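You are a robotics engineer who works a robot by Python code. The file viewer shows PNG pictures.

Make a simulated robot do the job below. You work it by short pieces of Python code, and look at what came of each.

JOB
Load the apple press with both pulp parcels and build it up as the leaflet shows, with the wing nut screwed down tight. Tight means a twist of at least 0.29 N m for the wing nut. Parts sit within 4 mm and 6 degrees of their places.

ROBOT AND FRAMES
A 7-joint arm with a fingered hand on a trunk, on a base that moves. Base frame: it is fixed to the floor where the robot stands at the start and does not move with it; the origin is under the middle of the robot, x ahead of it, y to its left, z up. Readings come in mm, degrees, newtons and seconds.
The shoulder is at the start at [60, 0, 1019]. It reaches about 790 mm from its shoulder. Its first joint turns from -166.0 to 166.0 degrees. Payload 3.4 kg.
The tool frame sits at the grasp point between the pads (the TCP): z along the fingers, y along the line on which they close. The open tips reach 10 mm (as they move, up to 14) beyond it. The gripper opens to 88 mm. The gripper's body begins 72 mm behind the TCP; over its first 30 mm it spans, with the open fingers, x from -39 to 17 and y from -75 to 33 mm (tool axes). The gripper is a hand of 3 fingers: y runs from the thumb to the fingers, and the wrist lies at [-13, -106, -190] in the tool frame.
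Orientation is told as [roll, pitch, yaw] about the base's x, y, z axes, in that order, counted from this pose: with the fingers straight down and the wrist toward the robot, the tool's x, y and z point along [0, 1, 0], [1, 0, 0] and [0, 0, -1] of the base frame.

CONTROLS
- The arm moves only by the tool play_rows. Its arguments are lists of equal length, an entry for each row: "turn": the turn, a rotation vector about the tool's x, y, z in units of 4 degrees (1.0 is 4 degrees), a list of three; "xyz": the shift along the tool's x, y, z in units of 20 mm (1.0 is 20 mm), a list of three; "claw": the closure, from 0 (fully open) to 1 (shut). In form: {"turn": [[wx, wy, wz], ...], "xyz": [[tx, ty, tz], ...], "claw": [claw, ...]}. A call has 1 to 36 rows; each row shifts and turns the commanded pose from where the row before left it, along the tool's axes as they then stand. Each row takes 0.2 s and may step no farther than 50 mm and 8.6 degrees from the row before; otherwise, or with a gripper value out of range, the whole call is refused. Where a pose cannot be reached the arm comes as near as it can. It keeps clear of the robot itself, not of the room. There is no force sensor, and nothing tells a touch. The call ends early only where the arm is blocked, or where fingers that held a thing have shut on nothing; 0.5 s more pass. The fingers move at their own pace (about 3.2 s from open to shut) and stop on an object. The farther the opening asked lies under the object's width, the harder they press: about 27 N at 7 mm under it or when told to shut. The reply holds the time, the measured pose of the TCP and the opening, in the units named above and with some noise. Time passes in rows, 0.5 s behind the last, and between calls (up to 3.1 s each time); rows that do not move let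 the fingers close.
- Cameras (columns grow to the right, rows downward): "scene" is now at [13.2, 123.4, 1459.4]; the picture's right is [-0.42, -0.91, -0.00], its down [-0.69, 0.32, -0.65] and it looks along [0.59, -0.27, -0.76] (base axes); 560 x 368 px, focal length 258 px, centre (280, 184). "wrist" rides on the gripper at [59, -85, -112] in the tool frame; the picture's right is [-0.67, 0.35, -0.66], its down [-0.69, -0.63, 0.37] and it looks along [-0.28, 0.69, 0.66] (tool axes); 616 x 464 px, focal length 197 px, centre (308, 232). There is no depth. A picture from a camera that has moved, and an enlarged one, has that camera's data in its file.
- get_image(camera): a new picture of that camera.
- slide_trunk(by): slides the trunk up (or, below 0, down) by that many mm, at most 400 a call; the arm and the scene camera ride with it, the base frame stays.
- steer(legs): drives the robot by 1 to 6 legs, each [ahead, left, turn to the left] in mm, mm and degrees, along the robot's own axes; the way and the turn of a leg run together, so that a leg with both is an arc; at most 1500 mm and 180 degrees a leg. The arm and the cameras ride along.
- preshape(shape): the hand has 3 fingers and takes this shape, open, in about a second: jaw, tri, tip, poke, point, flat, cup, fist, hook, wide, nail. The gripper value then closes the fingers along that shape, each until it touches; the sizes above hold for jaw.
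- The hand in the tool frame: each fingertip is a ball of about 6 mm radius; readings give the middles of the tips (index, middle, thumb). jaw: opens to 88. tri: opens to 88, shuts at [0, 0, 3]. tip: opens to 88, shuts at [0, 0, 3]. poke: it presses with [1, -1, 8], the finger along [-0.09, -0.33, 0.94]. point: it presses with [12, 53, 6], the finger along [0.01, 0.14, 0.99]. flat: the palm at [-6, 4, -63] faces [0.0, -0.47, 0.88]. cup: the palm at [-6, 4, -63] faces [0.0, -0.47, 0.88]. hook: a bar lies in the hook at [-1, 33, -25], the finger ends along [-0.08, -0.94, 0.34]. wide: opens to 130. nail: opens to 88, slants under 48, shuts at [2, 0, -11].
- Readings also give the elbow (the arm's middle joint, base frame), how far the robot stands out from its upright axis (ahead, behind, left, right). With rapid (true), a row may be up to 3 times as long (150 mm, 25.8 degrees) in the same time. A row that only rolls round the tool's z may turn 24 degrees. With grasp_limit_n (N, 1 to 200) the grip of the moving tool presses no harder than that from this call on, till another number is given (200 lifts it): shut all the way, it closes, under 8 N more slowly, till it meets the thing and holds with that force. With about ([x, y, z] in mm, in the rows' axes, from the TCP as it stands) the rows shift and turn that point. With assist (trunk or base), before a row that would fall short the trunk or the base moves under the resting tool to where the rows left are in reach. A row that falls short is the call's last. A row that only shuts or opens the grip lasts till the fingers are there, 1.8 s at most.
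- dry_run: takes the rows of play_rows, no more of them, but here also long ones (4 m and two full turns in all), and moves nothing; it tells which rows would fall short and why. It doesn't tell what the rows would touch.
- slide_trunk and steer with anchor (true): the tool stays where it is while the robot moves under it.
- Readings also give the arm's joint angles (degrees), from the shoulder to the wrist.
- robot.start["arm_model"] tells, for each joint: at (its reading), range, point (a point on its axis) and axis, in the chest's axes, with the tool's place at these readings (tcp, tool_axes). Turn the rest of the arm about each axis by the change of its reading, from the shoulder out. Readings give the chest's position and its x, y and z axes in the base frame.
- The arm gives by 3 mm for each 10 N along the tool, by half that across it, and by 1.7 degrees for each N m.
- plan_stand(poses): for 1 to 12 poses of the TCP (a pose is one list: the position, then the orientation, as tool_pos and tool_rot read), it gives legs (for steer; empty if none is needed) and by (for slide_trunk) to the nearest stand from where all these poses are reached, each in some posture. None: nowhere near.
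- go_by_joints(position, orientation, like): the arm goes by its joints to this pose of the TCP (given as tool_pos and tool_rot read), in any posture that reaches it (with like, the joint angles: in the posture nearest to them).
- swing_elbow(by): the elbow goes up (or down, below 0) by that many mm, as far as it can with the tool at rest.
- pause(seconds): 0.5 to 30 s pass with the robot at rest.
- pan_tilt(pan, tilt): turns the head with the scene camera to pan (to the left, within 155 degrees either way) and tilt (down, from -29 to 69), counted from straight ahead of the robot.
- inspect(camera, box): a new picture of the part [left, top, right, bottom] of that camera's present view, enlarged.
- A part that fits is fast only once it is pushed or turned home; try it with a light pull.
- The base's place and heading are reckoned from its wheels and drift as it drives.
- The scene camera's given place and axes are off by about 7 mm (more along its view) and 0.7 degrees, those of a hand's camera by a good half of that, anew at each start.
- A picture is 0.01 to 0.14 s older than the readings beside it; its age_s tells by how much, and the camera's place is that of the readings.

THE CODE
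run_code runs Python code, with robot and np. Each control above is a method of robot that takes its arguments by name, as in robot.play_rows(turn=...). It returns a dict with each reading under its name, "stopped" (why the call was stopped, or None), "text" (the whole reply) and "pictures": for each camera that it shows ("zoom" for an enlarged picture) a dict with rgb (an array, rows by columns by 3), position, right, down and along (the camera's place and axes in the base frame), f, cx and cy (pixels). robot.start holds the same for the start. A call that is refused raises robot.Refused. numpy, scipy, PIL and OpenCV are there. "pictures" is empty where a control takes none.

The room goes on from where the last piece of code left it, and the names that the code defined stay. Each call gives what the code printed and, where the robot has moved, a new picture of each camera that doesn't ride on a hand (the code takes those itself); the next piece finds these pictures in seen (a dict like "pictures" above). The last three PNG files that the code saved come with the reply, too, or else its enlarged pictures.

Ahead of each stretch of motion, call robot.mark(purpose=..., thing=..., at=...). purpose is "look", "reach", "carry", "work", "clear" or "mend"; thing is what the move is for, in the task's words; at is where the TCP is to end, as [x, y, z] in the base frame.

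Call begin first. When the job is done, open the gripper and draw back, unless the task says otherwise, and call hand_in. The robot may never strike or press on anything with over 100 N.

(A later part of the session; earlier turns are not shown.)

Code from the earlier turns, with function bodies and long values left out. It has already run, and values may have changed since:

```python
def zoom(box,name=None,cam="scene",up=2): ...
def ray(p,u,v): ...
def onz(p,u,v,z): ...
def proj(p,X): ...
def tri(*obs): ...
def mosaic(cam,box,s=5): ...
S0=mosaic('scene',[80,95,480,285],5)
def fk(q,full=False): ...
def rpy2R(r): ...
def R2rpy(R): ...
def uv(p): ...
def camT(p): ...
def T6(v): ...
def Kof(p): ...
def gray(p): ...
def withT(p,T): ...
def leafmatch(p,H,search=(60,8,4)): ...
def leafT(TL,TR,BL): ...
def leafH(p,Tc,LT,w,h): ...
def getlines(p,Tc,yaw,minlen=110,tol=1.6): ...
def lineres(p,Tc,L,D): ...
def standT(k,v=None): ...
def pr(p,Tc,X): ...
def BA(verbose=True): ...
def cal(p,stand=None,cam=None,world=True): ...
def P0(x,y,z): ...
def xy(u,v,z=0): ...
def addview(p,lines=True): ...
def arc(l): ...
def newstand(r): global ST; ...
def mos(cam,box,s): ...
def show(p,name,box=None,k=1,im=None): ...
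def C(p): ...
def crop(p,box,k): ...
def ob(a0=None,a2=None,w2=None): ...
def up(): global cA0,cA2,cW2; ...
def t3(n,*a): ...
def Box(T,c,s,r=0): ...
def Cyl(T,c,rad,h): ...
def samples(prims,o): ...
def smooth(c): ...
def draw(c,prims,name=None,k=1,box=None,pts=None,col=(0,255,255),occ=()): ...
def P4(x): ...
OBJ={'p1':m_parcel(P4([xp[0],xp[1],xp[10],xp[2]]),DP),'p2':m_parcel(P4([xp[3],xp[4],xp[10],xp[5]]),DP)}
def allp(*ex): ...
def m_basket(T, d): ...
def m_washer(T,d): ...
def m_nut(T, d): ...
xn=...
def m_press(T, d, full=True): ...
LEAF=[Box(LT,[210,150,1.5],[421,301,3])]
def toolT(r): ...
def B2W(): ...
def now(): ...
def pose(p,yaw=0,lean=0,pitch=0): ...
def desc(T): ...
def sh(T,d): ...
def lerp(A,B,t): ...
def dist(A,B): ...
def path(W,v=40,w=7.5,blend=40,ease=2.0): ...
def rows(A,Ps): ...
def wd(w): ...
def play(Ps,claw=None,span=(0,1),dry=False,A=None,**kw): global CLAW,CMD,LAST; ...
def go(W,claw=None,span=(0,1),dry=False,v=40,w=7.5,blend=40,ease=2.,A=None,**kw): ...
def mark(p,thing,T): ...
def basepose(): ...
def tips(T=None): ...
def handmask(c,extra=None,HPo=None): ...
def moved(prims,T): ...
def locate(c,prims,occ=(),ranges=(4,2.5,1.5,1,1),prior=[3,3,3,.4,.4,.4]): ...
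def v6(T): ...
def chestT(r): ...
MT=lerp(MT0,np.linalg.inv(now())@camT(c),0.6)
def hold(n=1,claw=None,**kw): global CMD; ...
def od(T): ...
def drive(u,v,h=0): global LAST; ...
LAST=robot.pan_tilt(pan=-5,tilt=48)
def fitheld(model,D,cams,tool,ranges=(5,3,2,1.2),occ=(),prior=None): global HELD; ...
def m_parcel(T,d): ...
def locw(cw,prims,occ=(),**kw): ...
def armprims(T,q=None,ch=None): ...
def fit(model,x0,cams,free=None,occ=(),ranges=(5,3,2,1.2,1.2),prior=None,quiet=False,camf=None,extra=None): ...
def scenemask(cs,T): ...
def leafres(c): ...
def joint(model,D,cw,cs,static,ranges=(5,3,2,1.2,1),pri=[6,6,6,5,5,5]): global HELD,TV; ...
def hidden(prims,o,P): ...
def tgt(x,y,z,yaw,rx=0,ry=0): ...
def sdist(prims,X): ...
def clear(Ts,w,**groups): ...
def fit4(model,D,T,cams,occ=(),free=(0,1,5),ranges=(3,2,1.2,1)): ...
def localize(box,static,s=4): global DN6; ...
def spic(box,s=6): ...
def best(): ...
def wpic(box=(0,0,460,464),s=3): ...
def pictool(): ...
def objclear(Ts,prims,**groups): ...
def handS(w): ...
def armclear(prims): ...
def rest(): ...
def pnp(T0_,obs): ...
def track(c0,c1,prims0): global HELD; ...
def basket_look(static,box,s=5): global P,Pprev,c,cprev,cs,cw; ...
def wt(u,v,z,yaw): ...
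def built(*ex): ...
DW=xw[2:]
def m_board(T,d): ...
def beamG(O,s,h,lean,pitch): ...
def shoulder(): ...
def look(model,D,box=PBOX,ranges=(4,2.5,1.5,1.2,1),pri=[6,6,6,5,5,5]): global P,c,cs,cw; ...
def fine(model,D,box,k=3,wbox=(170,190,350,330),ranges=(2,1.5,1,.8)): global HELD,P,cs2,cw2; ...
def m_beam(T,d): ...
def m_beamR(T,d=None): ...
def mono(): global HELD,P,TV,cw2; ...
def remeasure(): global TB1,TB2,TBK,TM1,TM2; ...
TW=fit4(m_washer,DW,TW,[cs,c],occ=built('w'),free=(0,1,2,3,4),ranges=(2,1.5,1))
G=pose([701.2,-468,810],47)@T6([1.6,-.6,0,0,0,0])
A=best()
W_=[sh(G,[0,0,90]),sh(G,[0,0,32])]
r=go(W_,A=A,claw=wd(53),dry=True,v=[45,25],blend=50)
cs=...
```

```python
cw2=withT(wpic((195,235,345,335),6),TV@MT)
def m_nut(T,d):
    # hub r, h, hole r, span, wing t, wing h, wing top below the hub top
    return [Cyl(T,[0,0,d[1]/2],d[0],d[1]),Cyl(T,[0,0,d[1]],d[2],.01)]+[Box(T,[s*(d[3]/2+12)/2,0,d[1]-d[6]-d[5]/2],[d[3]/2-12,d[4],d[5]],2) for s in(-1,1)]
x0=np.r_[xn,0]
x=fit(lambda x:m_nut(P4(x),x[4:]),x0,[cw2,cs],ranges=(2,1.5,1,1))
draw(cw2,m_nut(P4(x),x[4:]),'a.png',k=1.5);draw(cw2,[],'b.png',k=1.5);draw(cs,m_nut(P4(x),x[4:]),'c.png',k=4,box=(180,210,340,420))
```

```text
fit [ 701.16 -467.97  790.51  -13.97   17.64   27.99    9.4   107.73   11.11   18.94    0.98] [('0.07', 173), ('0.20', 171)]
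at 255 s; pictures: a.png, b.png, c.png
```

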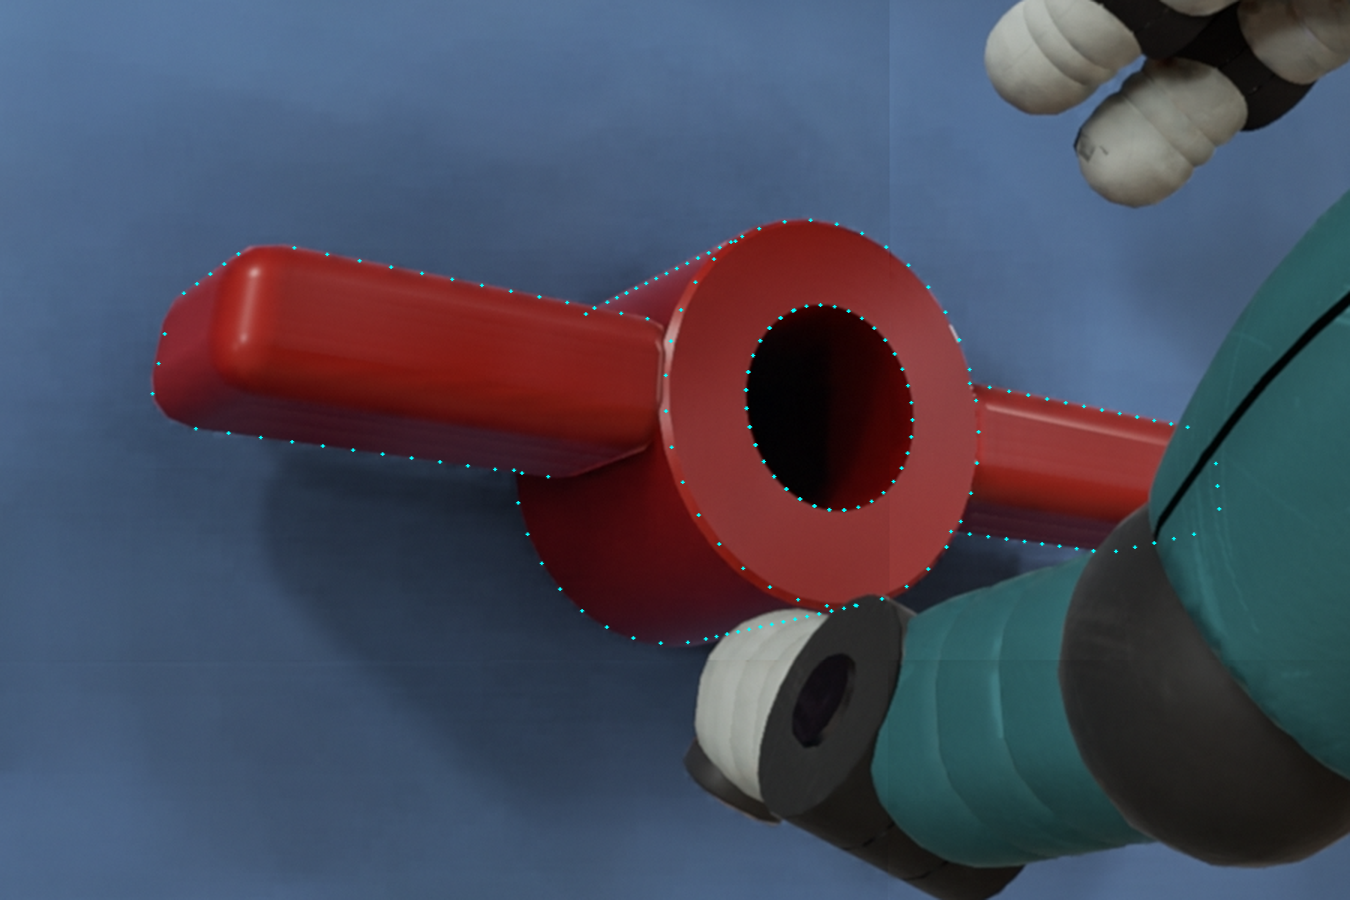

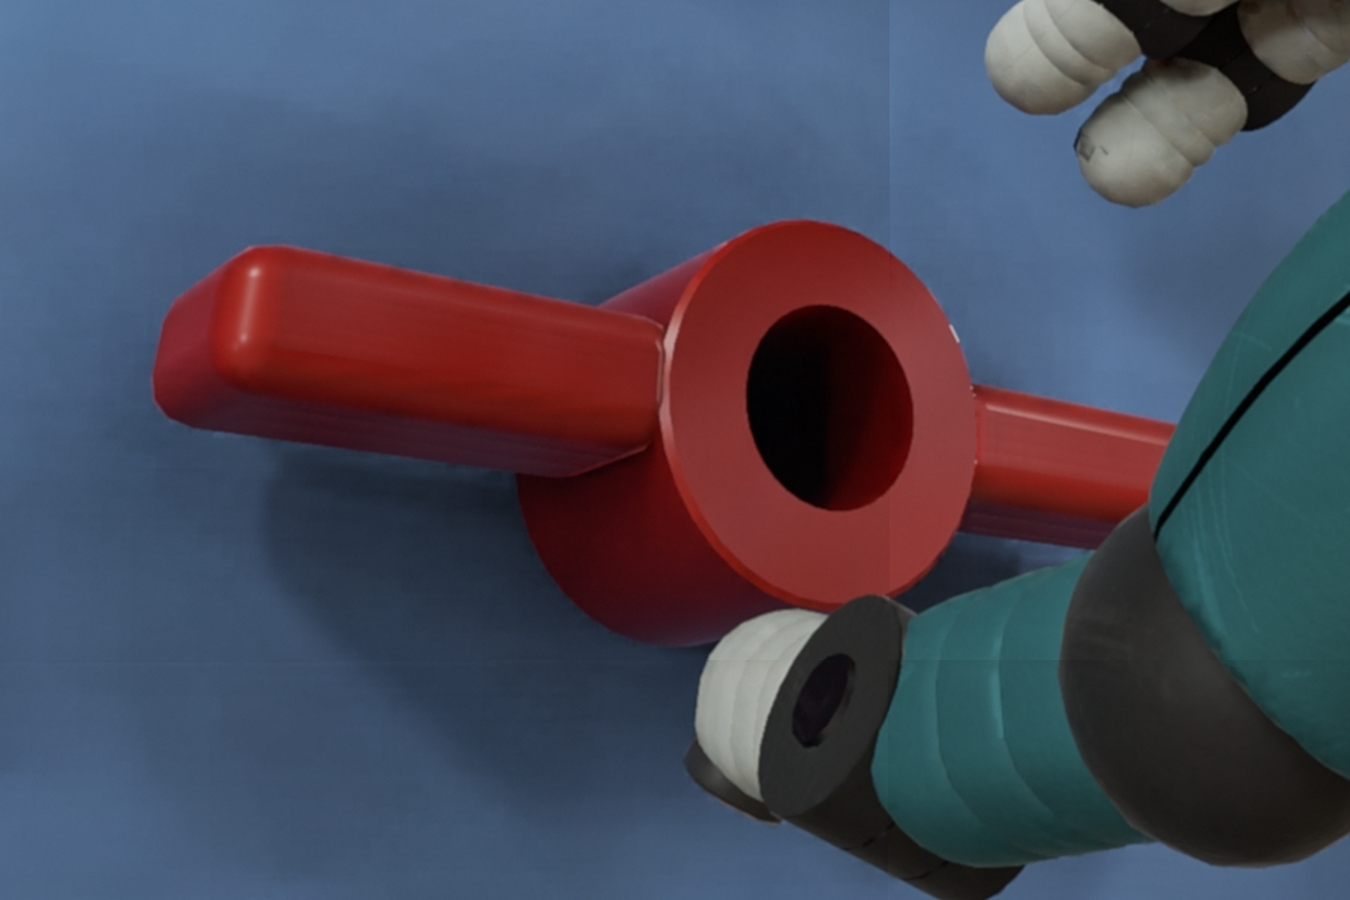

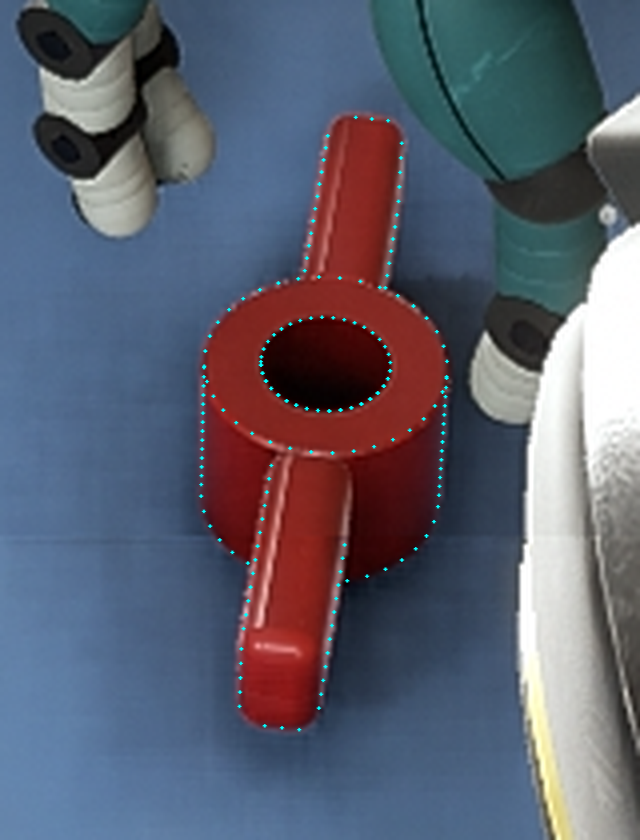

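```python
xn=x.copy();DN=xn[4:].copy();OBJ['n']=m_nut(P4(xn),DN)
G=pose([xn[0],xn[1],811],47)@T6([1.6,-.3,0,0,0,0])
go([G],A=TV,v=16,ease=1.)
play([G],[1],A=G,grasp_limit_n=16)
print(LAST['fingertips'])
HELD=np.linalg.inv(G)@P4(xn)
cw=wpic();cs=spic((250,130,350,220));c,P=joint(m_nut,DN,cw,cs,[],ranges=(4,2.5,1.5,1,1))
print(od(HELD));draw(c,P,'a.png',pts=tips(TV),box=(600,550,1250,1100),k=2);draw(cs,P,'b.png',pts=tips(TV),k=1.5)
```

```text
3 rows t 256.3 at [ 699.93 -467.8   813.3    47.22    0.1     0.1 ] err [ 0.14 -0.7   2.3 ] 0.26 w 53.4 q [-12.0, 58.0, -27.9, 68.4, 71.5, 51.7, -90.8]
1 rows t 258.9 at [ 698.36 -468.49  813.2    47.22    0.1    -0.  ] err [-1.43 -1.38  2.2 ] 0.24 w 26.7 q [-12.0, 57.8, -27.9, 68.8, 71.6, 51.6, -91.0]
[[4.6, 19.9, 3.4], [-7.9, 19.6, 3.1], [0.0, -21.8, 2.8]]
fit [-0.22 -0.85 -0.01  0.01 -0.01 -0.01 -0.29 -0.34  0.88  0.45 -0.11 -0.62] [('0.07', 128), ('0.15', 134)]
tool [ 698.38 -468.28  812.43   46.95    0.1     0.09] read [ 698.36 -468.49  813.2    47.22    0.1    -0.  ] 
obj [ 699.66 -469.67  791.06  -13.4    -0.27    0.24] in press [  77.75 -830.62  -46.04  -14.89   -0.26    0.25]
[ -1.93  -0.18  21.37  29.65  -0.45 179.89]
at 259 s; pictures: scene, a.png, b.png
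```

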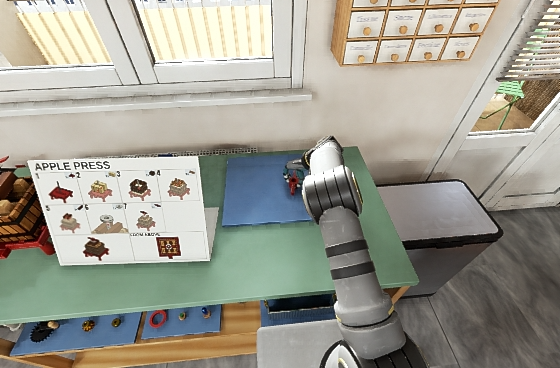

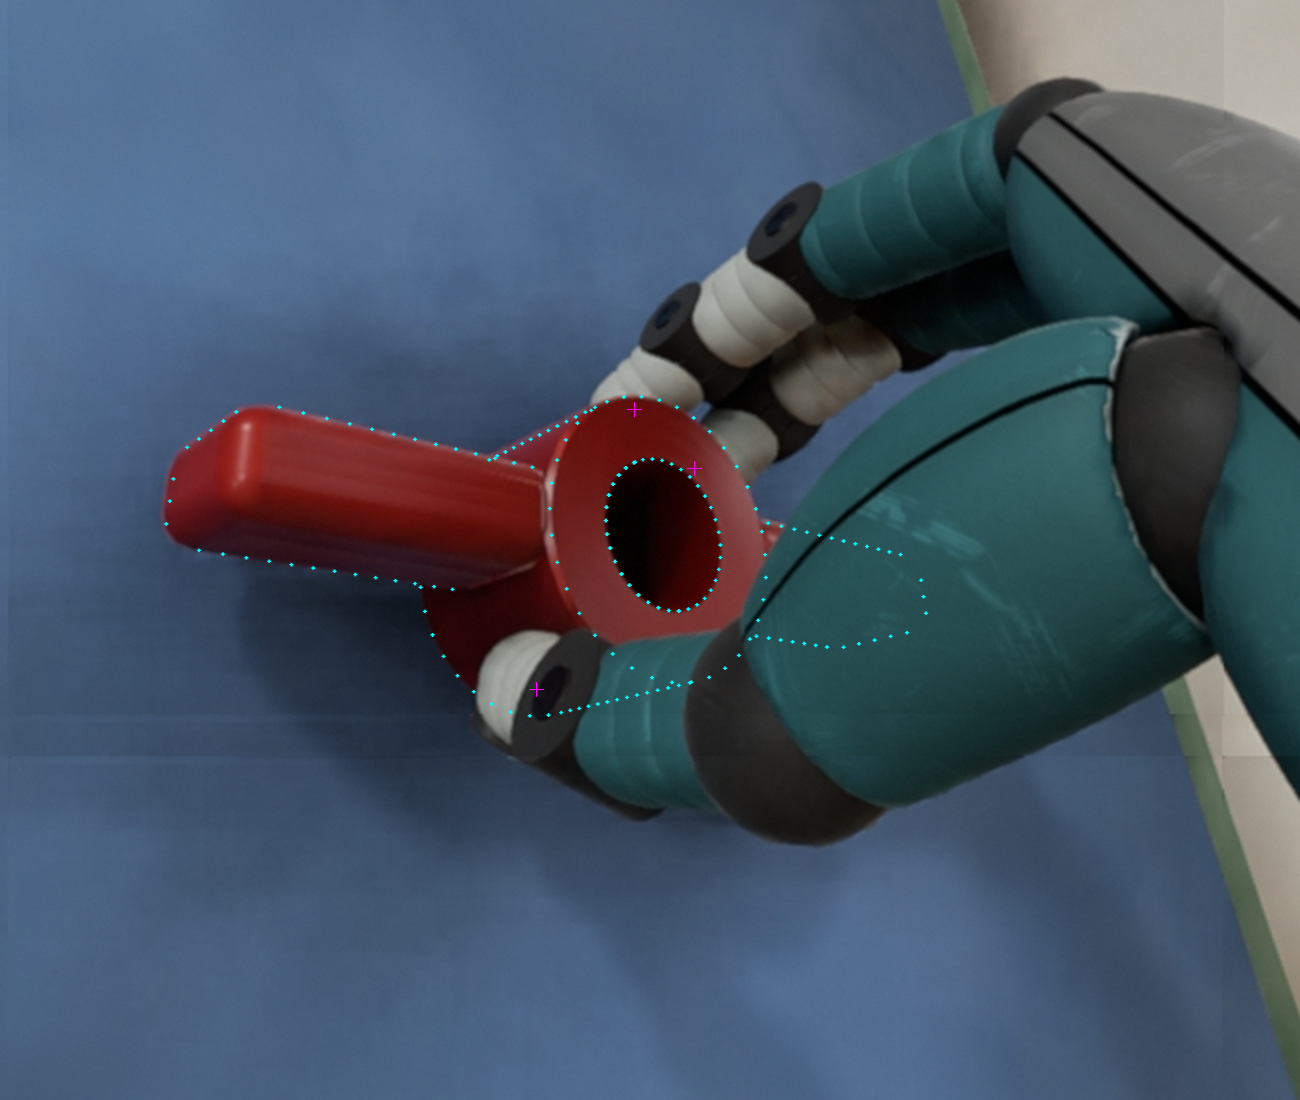

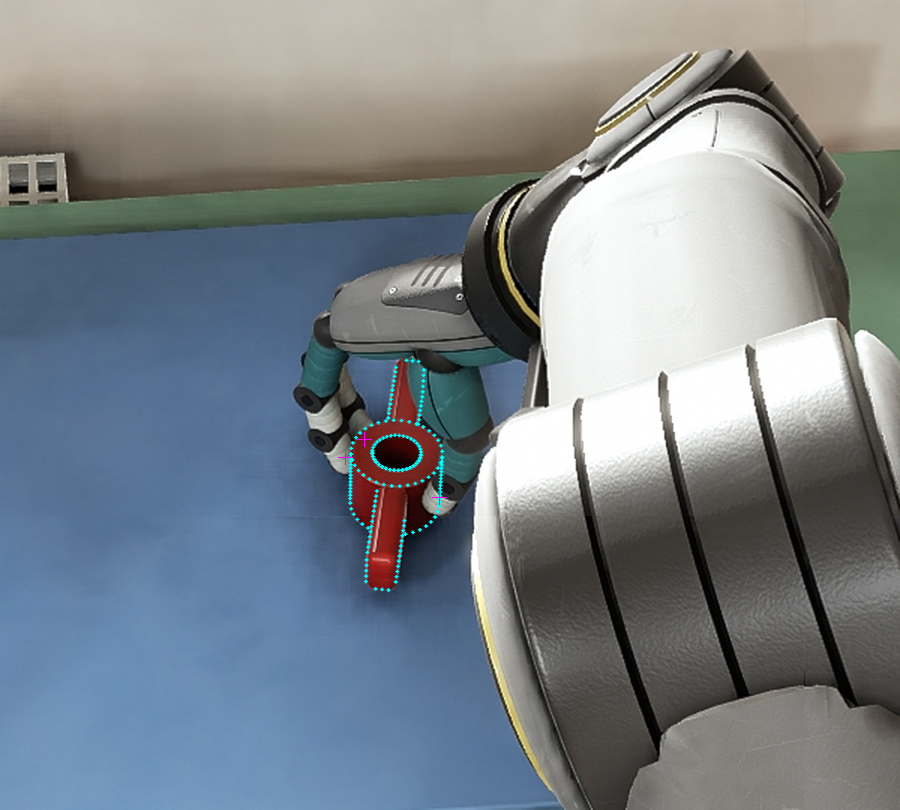

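```python
def nutT(z,hy,x=0,y=0):
    # tool pose with the held nut at press height z and hand yaw hy (bench frame)
    off=desc(tgt(0,0,z,0))[3];return tgt(x,y,z,hy-off)
b=basepose()
for (bu,bv) in [(64,330),(64,350),(64,360)]:
  d=np.array([b[0]-bu,b[1]-bv,0])
  for y0,y1 in [(100,-100),(110,-120),(125,-135)]:
    Ps=[sh(TV,[0,0,60]),sh(pose([560,bv+10,1110],y0),d),sh(nutT(186,y0),d),sh(nutT(171,y0),d)]+[sh(nutT(170,y),d) for y in np.linspace(y0,y1,25)[1:]]
    print(bu,bv,y0,y1,end=' ');r=play(Ps,A=TV,dry=True)
print(robot.start['arm_model'])
```

```text
64 330 100 -100 28 rows: every row is in reach
fingertips at the last pose, as now bent (base frame): [[438.0, -651.0, 1026.0], [425.0, -645.0, 1026.0], [452.0, -612.0, 1026.0]]
64 330 110 -120 28 rows: every row is in reach
fingertips at the last pose, as now bent (base frame): [[430.0, -649.0, 1026.0], [421.0, -639.0, 1026.0], [457.0, -617.0, 1026.0]]
64 330 125 -135 28 rows: would fall short: row 2, 3, 4, 5, 27, 28 (row 2: joint 6 at its end (1 is at the shoulder); short by 52.0 mm and 15.0 degrees; no clear posture reaches the last pose from here; it does with the base 100.0 mm ahead and 0.0 to the left; it does with the tool turned by [14.0, -26.0, 0.0] degrees about the base axes; with assist the robot looks for a place from which the rows are in reach)
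fingertips at the last pose, as now bent (base frame): [[426.0, -646.0, 1026.0], [420.0, -634.0, 1026.0], [460.0, -623.0, 1026.0]]
64 350 100 -100 28 rows: every row is in reach
fingertips at the last pose, as now bent (base frame): [[432.0, -670.0, 1026.0], [419.0, -664.0, 1026.0], [446.0, -631.0, 1026.0]]
64 350 110 -120 28 rows: every row is in reach
fingertips at the last pose, as now bent (base frame): [[425.0, -668.0, 1026.0], [415.0, -658.0, 1026.0], [451.0, -636.0, 1026.0]]
64 350 125 -135 28 rows: would fall short: row 2, 3, 4, 5, 27, 28 (row 2: joint 6 at its end (1 is at the shoulder); short by 52.0 mm and 15.0 degrees; no clear posture reaches the last pose from here; it does with the base 100.0 mm ahead and 0.0 to the left; it does with the tool turned by [14.0, -26.0, 0.0] degrees about the base axes; with assist the robot looks for a place from which the rows are in reach)
fingertips at the last pose, as now bent (base frame): [[421.0, -665.0, 1026.0], [414.0, -653.0, 1026.0], [454.0, -642.0, 1026.0]]
64 360 100 -100 28 rows: every row is in reach
fingertips at the last pose, as now bent (base frame): [[429.0, -680.0, 1026.0], [416.0, -674.0, 1026.0], [443.0, -641.0, 1026.0]]
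64 360 110 -120 28 rows: would fall short: row 3 (row 3: joint 6 at its end (1 is at the shoulder); short by 10.0 mm and 0.0 degrees; another posture of the arm reaches the last pose; with assist the robot looks for a place from which the rows are in reach)
fingertips at the last pose, as now bent (base frame): [[422.0, -678.0, 1026.0], [412.0, -668.0, 1026.0], [448.0, -646.0, 1026.0]]
64 360 125 -135 28 rows: would fall short: row 2, 3, 4, 5, 27, 28 (row 2: joint 6 at its end (1 is at the shoulder); short by 52.0 mm and 15.0 degrees; no clear posture reaches the last pose from here; it does with the base 100.0 mm ahead and 0.0 to the left; it does with the tool turned by [14.0, -26.0, 0.0] degrees about the base axes; with assist the robot looks for a place from which the rows are in reach)
fingertips at the last pose, as now bent (base frame): [[418.0, -675.0, 1026.0], [411.0, -663.0, 1026.0], [451.0, -651.0, 1026.0]]
{'at': [-8.81, -25.4, -83.66, 94.4, 10.77, 79.06, -77.52], 'range': [[-164.0, 164.0], [-84.0, 118.0], [-147.0, 147.0], [2.0, 147.0], [-164.0, 164.0], [-115.0, 115.0], [-172.0, 172.0]], 'point': [[60.9, 0.0, -153.2], [61.1, 0.0, 0.3], [28.1, -5.2, 70.9], [-40.4, -50.2, 237.2], [-26.1, -150.4, 266.0], [33.6, -352.9, 261.3], [75.7, -353.0, 205.3]], 'axis': [[-0.0011, 0.0, -1.0], [-0.1531, 0.9882, 0.0002], [-0.4228, -0.0657, 0.9038], [0.8708, 0.2467, 0.4253], [0.2826, -0.959, -0.0224], [0.7803, 0.2162, 0.5868], [0.6014, -0.002, -0.7989]], 'slides': [False, False, False, False, False, False, False], 'tcp': [139.4, -340.7, 71.4], 'tool_axes': [[0.0011, 1.0, -0.0017], [1.0, -0.0011, -0.0005], [-0.0005, -0.0017, -1.0]]}
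at 259 s; pictures: scene
```

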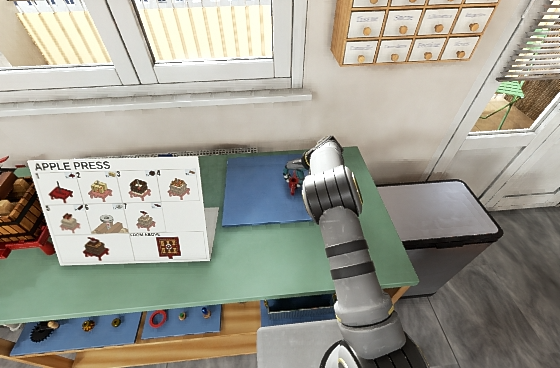

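```python
mark('carry','wing nut',nutT(171,95))
b=basepose()
CP=pose([b[0]+505,b[1]+25,1108],92)
go([sh(TV,[0,0,70]),CP],A=TV,v=[30,45],blend=50)
print(LAST['elbow'],LAST['stands out'],LAST['trunk travel left (down, up)'])
T=now();Ts=[sh(T,[0,d,0]) for d in np.linspace(0,850,35)]
clear(Ts,27,leaf=LEAF,press=built());objclear(Ts,m_nut(HELD,DN),leaf=LEAF,press=built())
cw=wpic();draw(cw,m_nut(cw['tool']@HELD,DN),'a.png',box=(600,550,1250,1100),k=2)
```

```text
11 rows t 261.7 at [ 575.24 -494.21 1110.     92.02    0.2     0.1 ] err [1.9  0.88 2.  ] 0.22 w 26.8 q [-5.2, 35.2, -31.3, 49.0, 54.6, 109.7, -100.2]
[141.3, -573.0, 1216.3] [566.0, 273.0, 264.0, 272.0] [-493.0, 97.0]
  clear leaf 56.4 row 11 (-9.5, 19.5, 3.5)
  clear press 86.8 row 33 (-9.5, 19.5, 3.5)
  obj clear leaf 44.0 row 12 of 35
  obj clear press 74.2 row 34 of 35
at 262 s; pictures: scene, a.png
```

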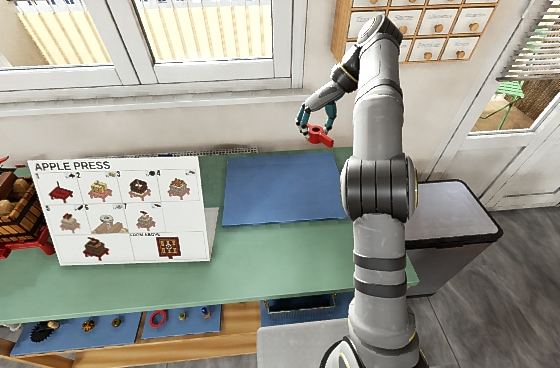

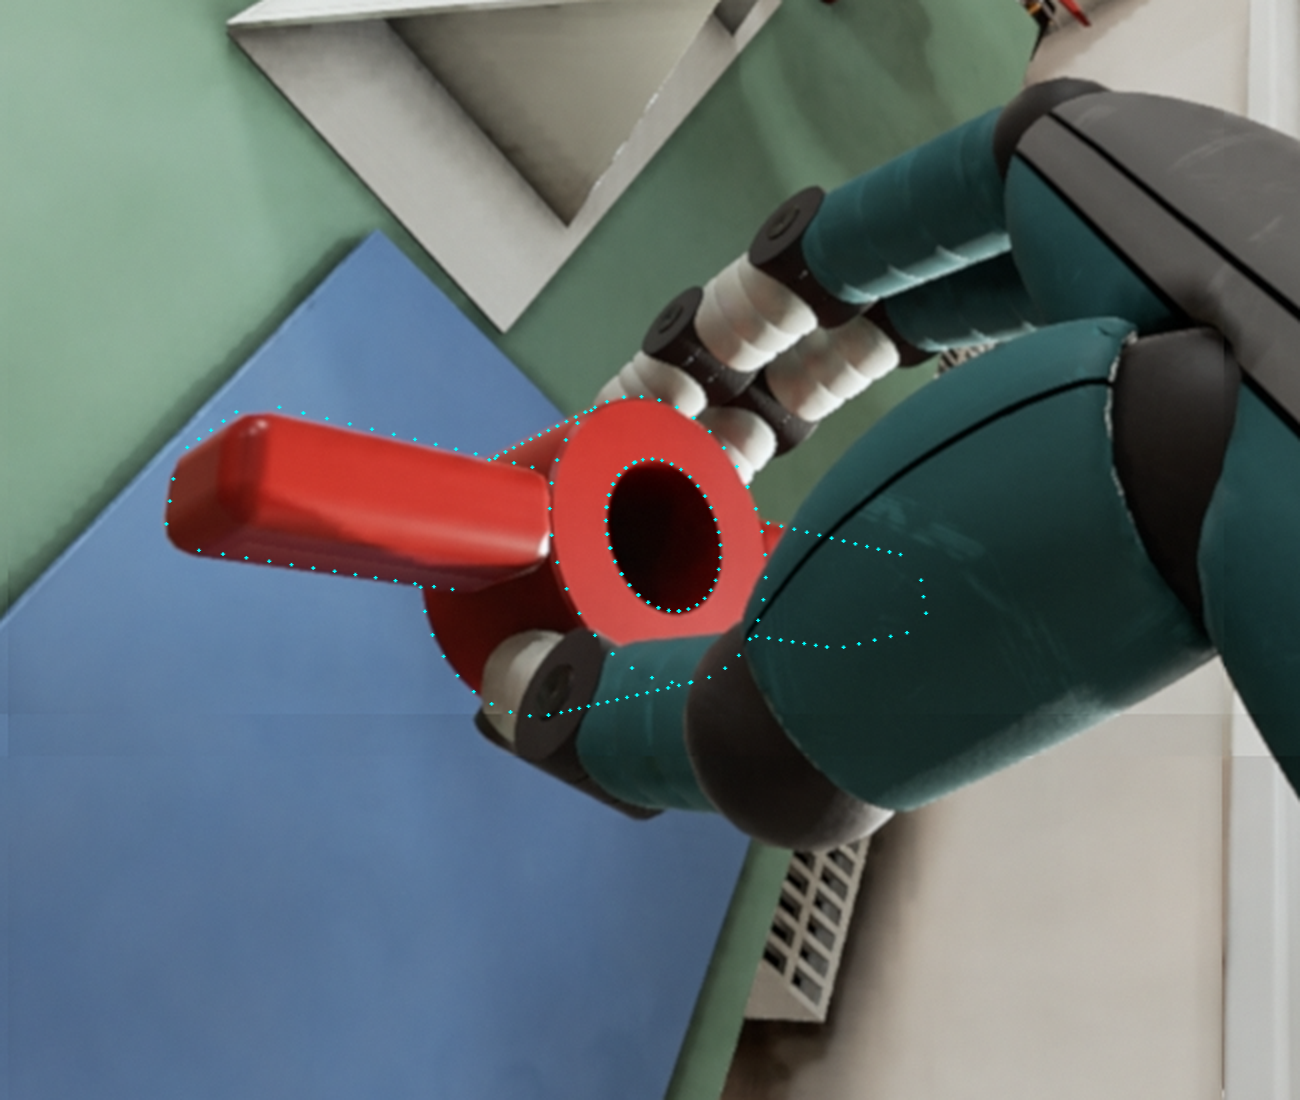

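```python
drive(64,328,0)
cs=localize((235,125,520,250),built())
look(m_nut,DN,(250,95,365,245))
print(od(HELD))
draw(cs,built()+P,'a.png');draw(c,built()+P,'b.png',box=(450,450,1200,1200),k=1.6)
```

```text
leg [ -2.71 848.11  -0.22] None t 266.2 [ 66.13 347.37  -0.88] [566.0, 273.0, 267.0, 275.0] w 26.8
leaflet pts 93 0.04
fit [-1.02 -0.12  0.07 -0.   -0.13 -0.14  0.03 -0.01  0.01] [('0.35', 1957)]
stand [-3.84 -9.05  0.36  0.    0.07  0.07  0.05 -0.01  0.01] [ 64.81 337.63  -0.52]
fit [ 0.09 -0.13  0.04  0.36 -0.33  0.14  0.03 -0.76 -0.94 -0.54  0.79 -0.79] [('0.31', 1591), ('0.20', 2038)]
tool [ 571.86  353.89 1108.6    91.12    0.03   -0.15] read [ 572.46  354.24 1109.7    91.18    0.4     0.2 ] 
obj [ 573.46  353.16 1088.15   31.56   -0.07    0.71] in press [-27.11  -4.8  251.04  30.07  -0.05   0.71]
[  -1.61   -0.71   20.45   30.44    0.09 -179.32]
at 266 s; pictures: scene, a.png, b.png
```

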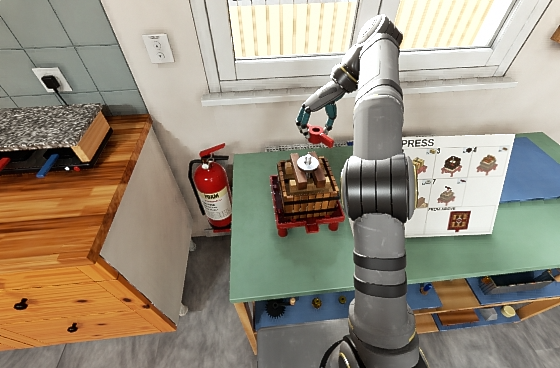

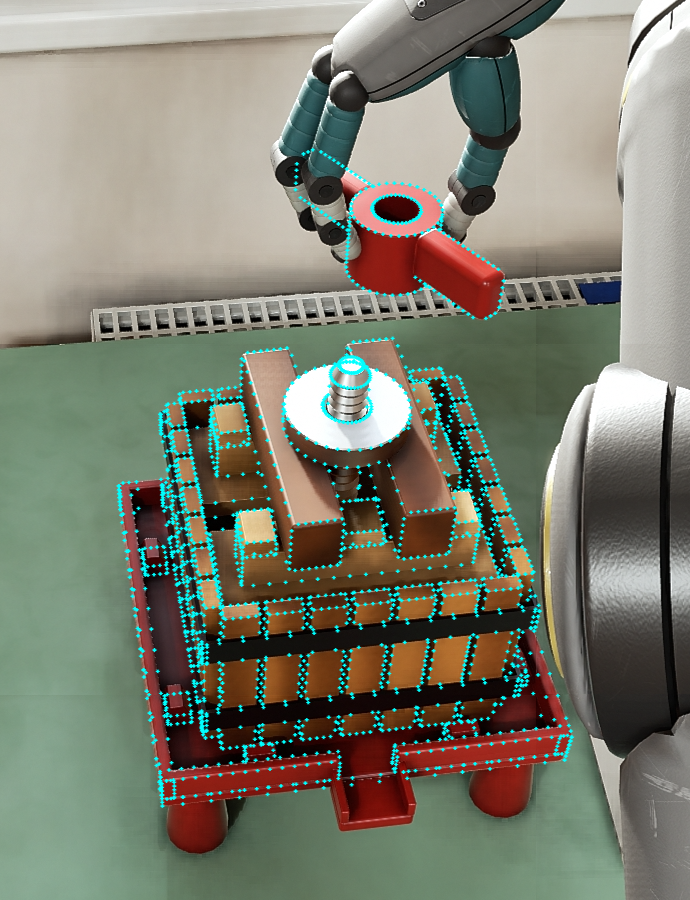

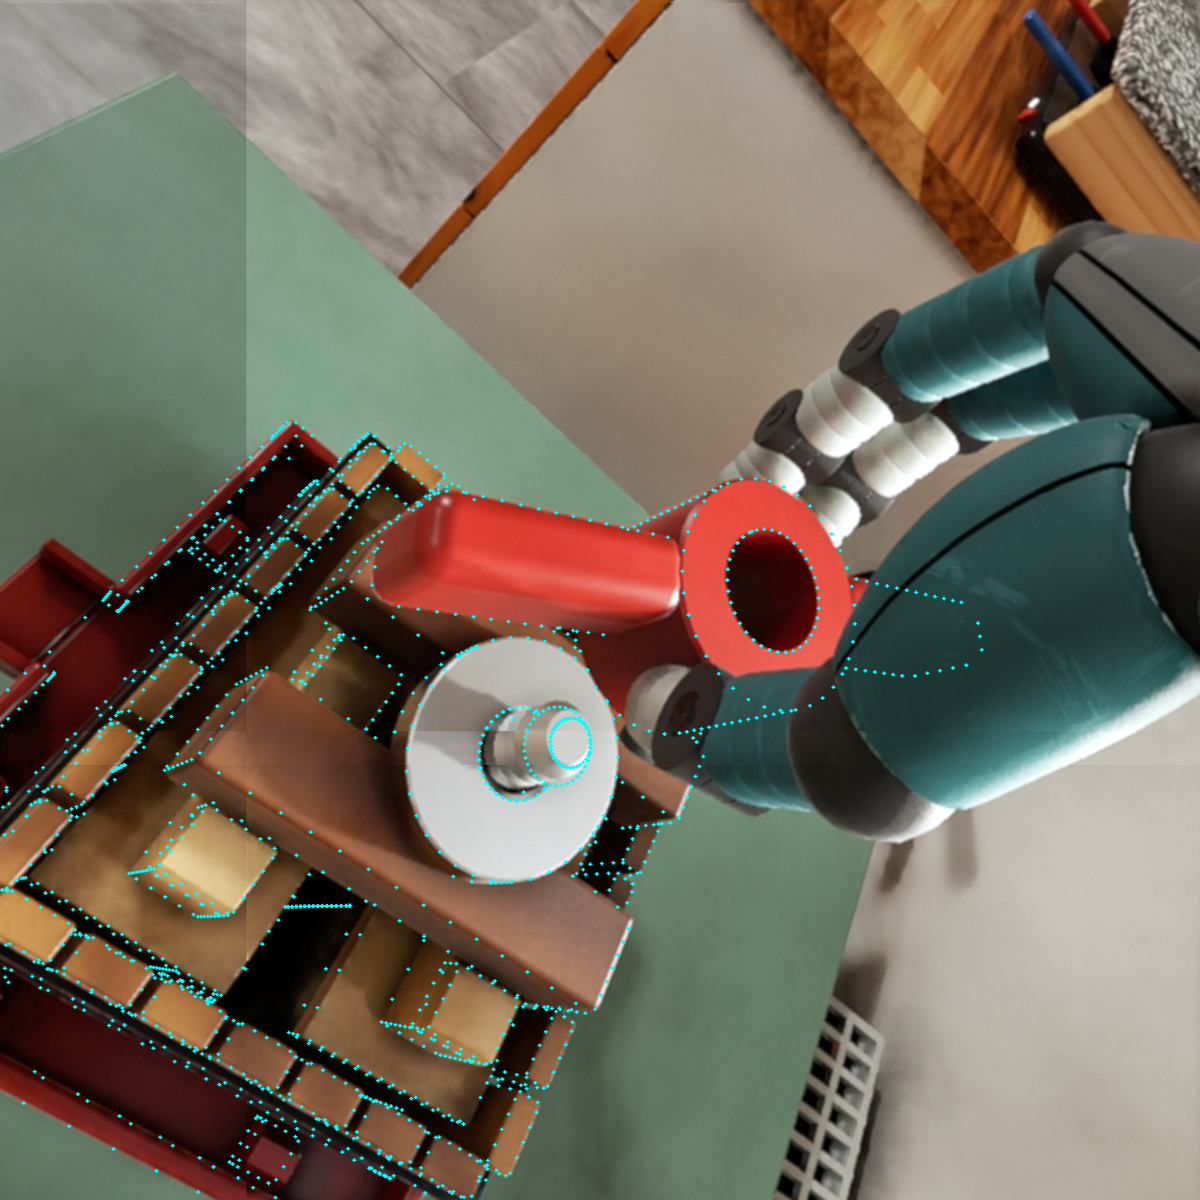

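```python
remeasure()
TW=fit4(m_washer,DW,TW,[cs,c],occ=built('w')+P,free=(0,1,2),ranges=(1.5,1)) if 'm_washer' in globals() else TW
W_=[nutT(215,97),nutT(187,97)]
r=go(W_,A=TV,v=[22,14],blend=15,ease=1.,dry=True)
if 'every row' in r['text']:
    go(W_,A=TV,v=[22,14],blend=15,ease=1.)
    look(m_nut,DN,(260,110,355,240));print(od(HELD))
    draw(cs,built()+P,'a.png',box=(130,100,450,480),k=3);draw(c,built()+P,'b.png',box=(450,450,1200,1200),k=1.6)
```

```text
fit [-1.49  0.34  1.67  0.    0.   -0.01] [('0.17', 75), ('0.20', 43)]
[597.65 384.85 951.34   3.39   0.     0.  ] in press [ -2.11  26.26 114.24   1.91   0.     0.  ]
fit [ 0.2   0.41 -0.31  0.    0.    0.54] [('0.25', 62), ('0.25', 63)]
[598.93 334.35 951.24   2.78   0.42   0.18] in press [ -2.15 -24.26 114.13   1.3    0.42   0.17]
fit [-0.19 -0.53 -0.48  0.    0.    0.03] [('0.22', 124), ('0.25', 109)]
[637.47 361.01 913.54  93.12   0.     0.  ] in press [37.07  1.4  76.43 91.64  0.    0.  ]
fit [-0.03 -0.27 -0.48  0.    0.   -0.22] [('0.21', 170), ('0.19', 160)]
[562.83 357.76 913.74  90.72  -0.22  -0.24] in press [-37.63   0.08  76.63  89.24  -0.23  -0.23]
fit [ 0.11 -0.   -0.04  0.    0.   -0.01] [('0.18', 979), ('0.34', 726)]
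[600.72 358.27 838.64   1.59  -0.05   0.07] in press [ 0.26 -0.39  1.53  0.11 -0.05  0.08]
fit [-0.19  0.05  0.29  0.    0.    0.  ] [('0.17', 100), ('0.25', 85)]
[600.14 358.93 979.32   1.48   0.15  -0.64] in press [ -0.3    0.28 142.21  -0.     0.14  -0.65]
5 rows: every row is in reach
fingertips at the last pose, as now bent (base frame): [[680.0, 211.0, 1042.0], [694.0, 208.0, 1042.0], [678.0, 169.0, 1043.0]]
5 rows t 267.7 at [ 599.11  358.09 1044.8    97.08   -0.5     0.3 ] err [ 0.59 -1.08  0.26] 0.44 w 26.9 q [-4.4, 42.6, -28.4, 49.0, 54.1, 105.5, -108.8]
fit [-0.74  0.27 -0.68  0.31 -0.12  0.07  0.57  0.25  0.2   0.97  0.08  1.68] [('0.23', 1504), ('0.21', 1747)]
tool [ 599.48  359.43 1044.04   96.96   -0.67    0.01] read [ 599.11  358.09 1044.8    97.08   -0.5     0.3 ] 
obj [ 600.8   358.73 1023.4    35.72   -0.86    0.  ] in press [  0.35   0.06 186.3   34.24  -0.86   0.02]
[  -0.98   -0.86   20.65   28.75   -0.86 -179.23]
at 268 s; pictures: scene, a.png, b.png
```

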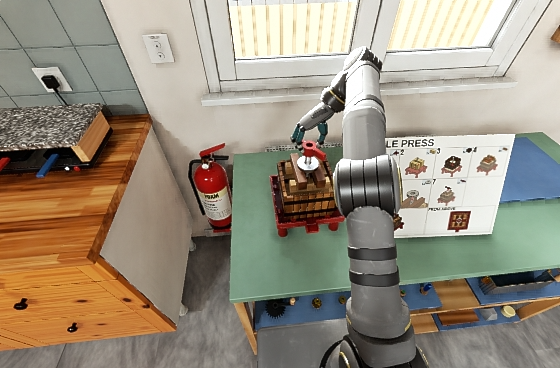

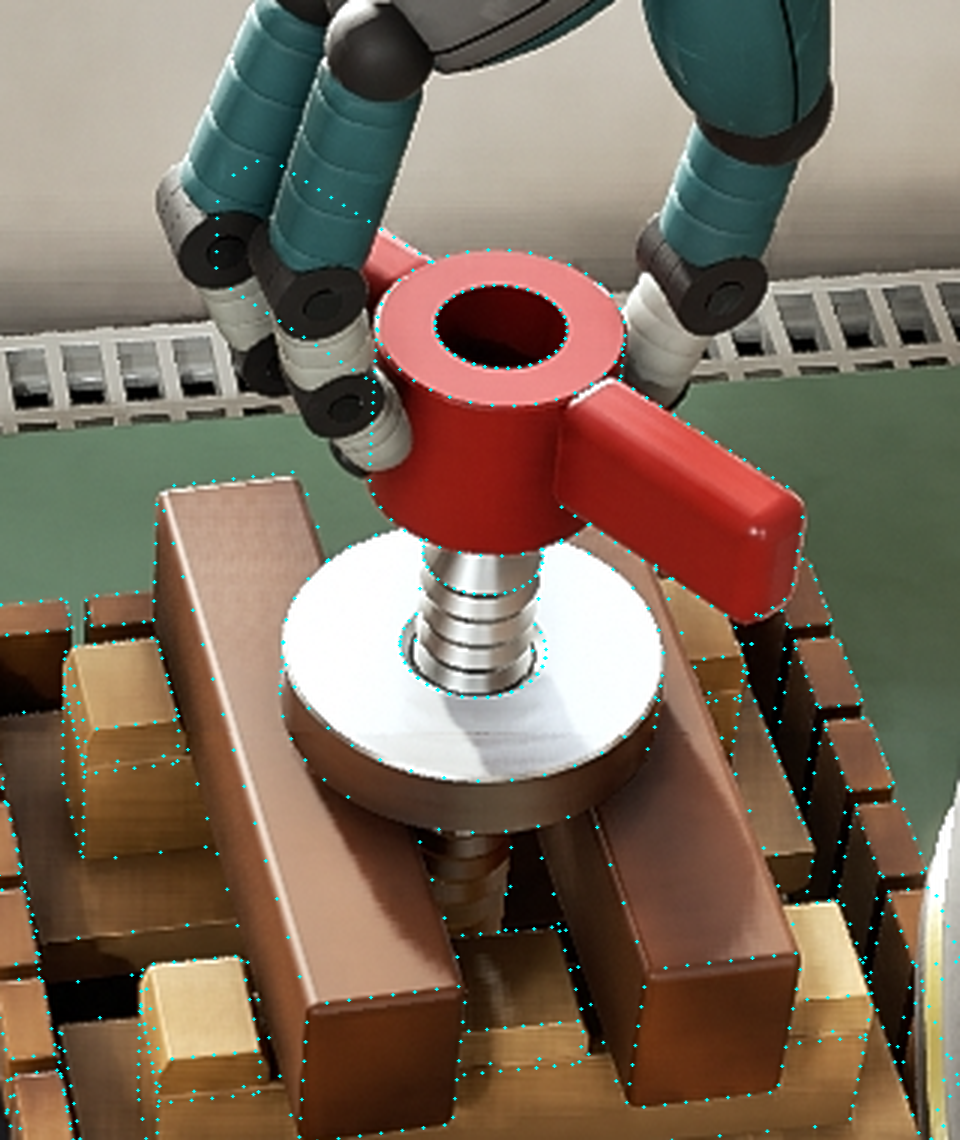

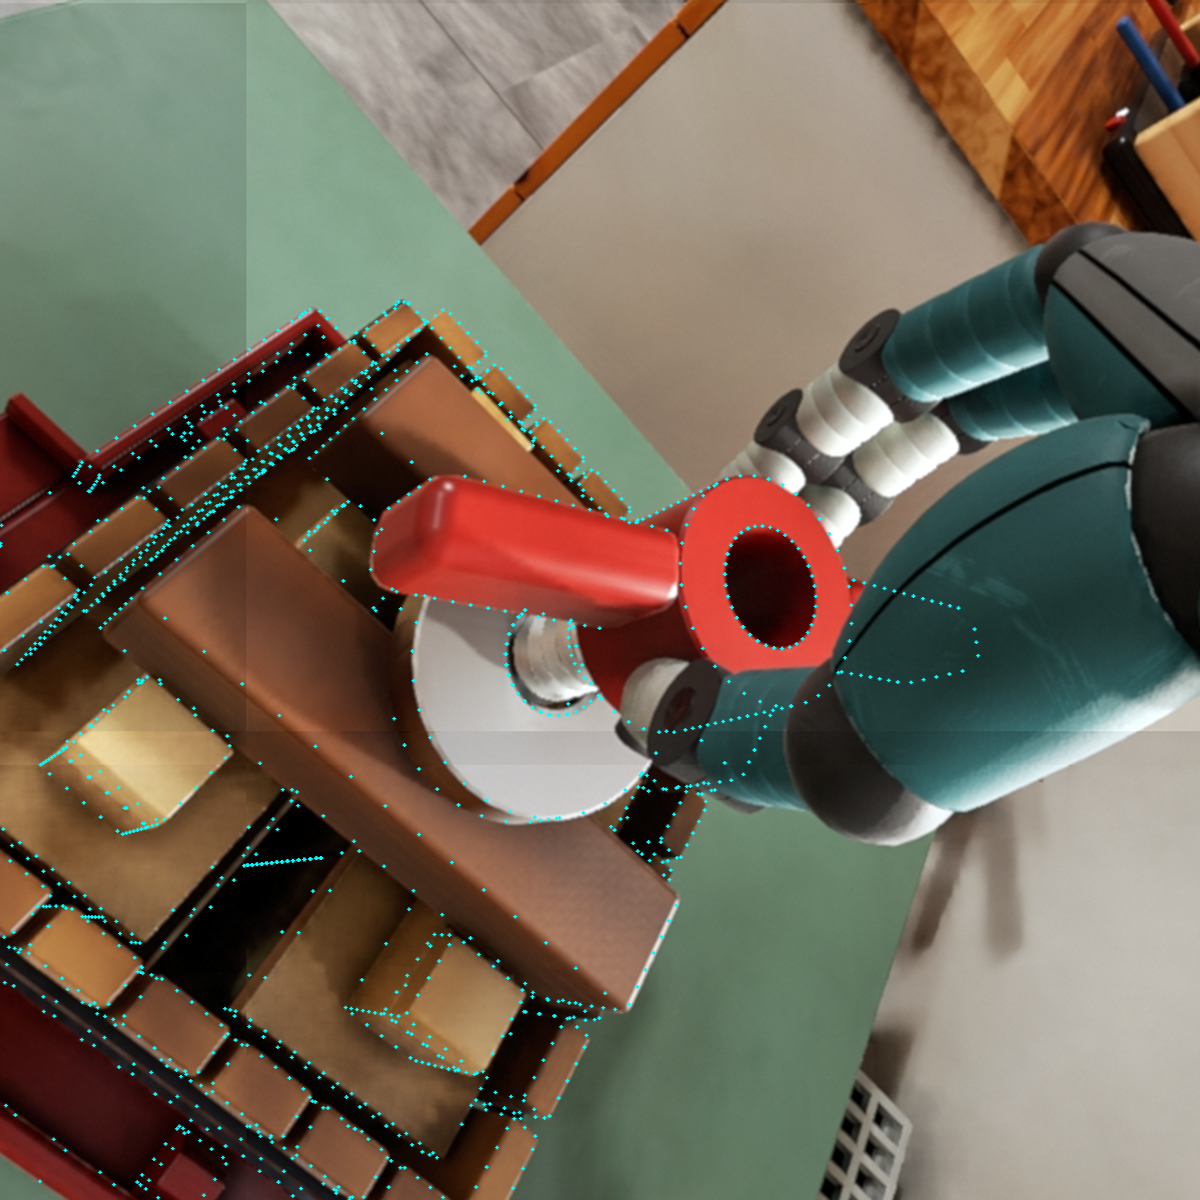

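```python
OBJ['w']=m_washer(TW,DW)
H0n=HELD.copy()
go([nutT(169,97)],A=TV,v=6,ease=1.)
NB=(260,110,355,240)
def nlook(box=NB,**kw):
    look(m_nut,DN,box,**kw);print('held',od(HELD),'vs start',v6(np.linalg.inv(H0n)@HELD),LAST['fingertips'],LAST['gripper_width'])
    draw(cs,built()+P,'a.png',box=(100,100,480,480),k=3);draw(c,built()+P,'b.png',box=(450,450,1200,1200),k=1.6)
nlook()
```

```text
4 rows t 268.8 at [ 596.81  359.78 1031.     96.87   -0.6     0.9 ] err [-2.32  0.74  4.25] 0.22 w 27.2 q [-5.0, 41.8, -28.2, 53.3, 53.6, 103.2, -111.2]
fit [-1.79  0.34 -0.17  0.34 -0.06 -0.01 -0.05  0.13 -1.    0.64  0.22  0.52] [('0.23', 1475), ('0.21', 1633)]
tool [ 597.93  359.18 1030.     96.89   -0.72    0.55] read [ 596.81  359.78 1031.     96.87   -0.6     0.9 ] 
obj [ 599.21  358.56 1010.37   35.13   -0.97    0.17] in press [ -1.23  -0.07 173.27  33.64  -0.97   0.19]
held [  -0.95   -0.96   19.64   28.23   -1.5  -178.99] vs start [-0.1  -0.08  1.01 -0.45  0.51 -0.52] [[4.6, 19.9, 3.4], [-7.9, 19.6, 3.1], [1.0, -22.3, 2.0]] 27.2
at 269 s; pictures: scene, a.png, b.png
```

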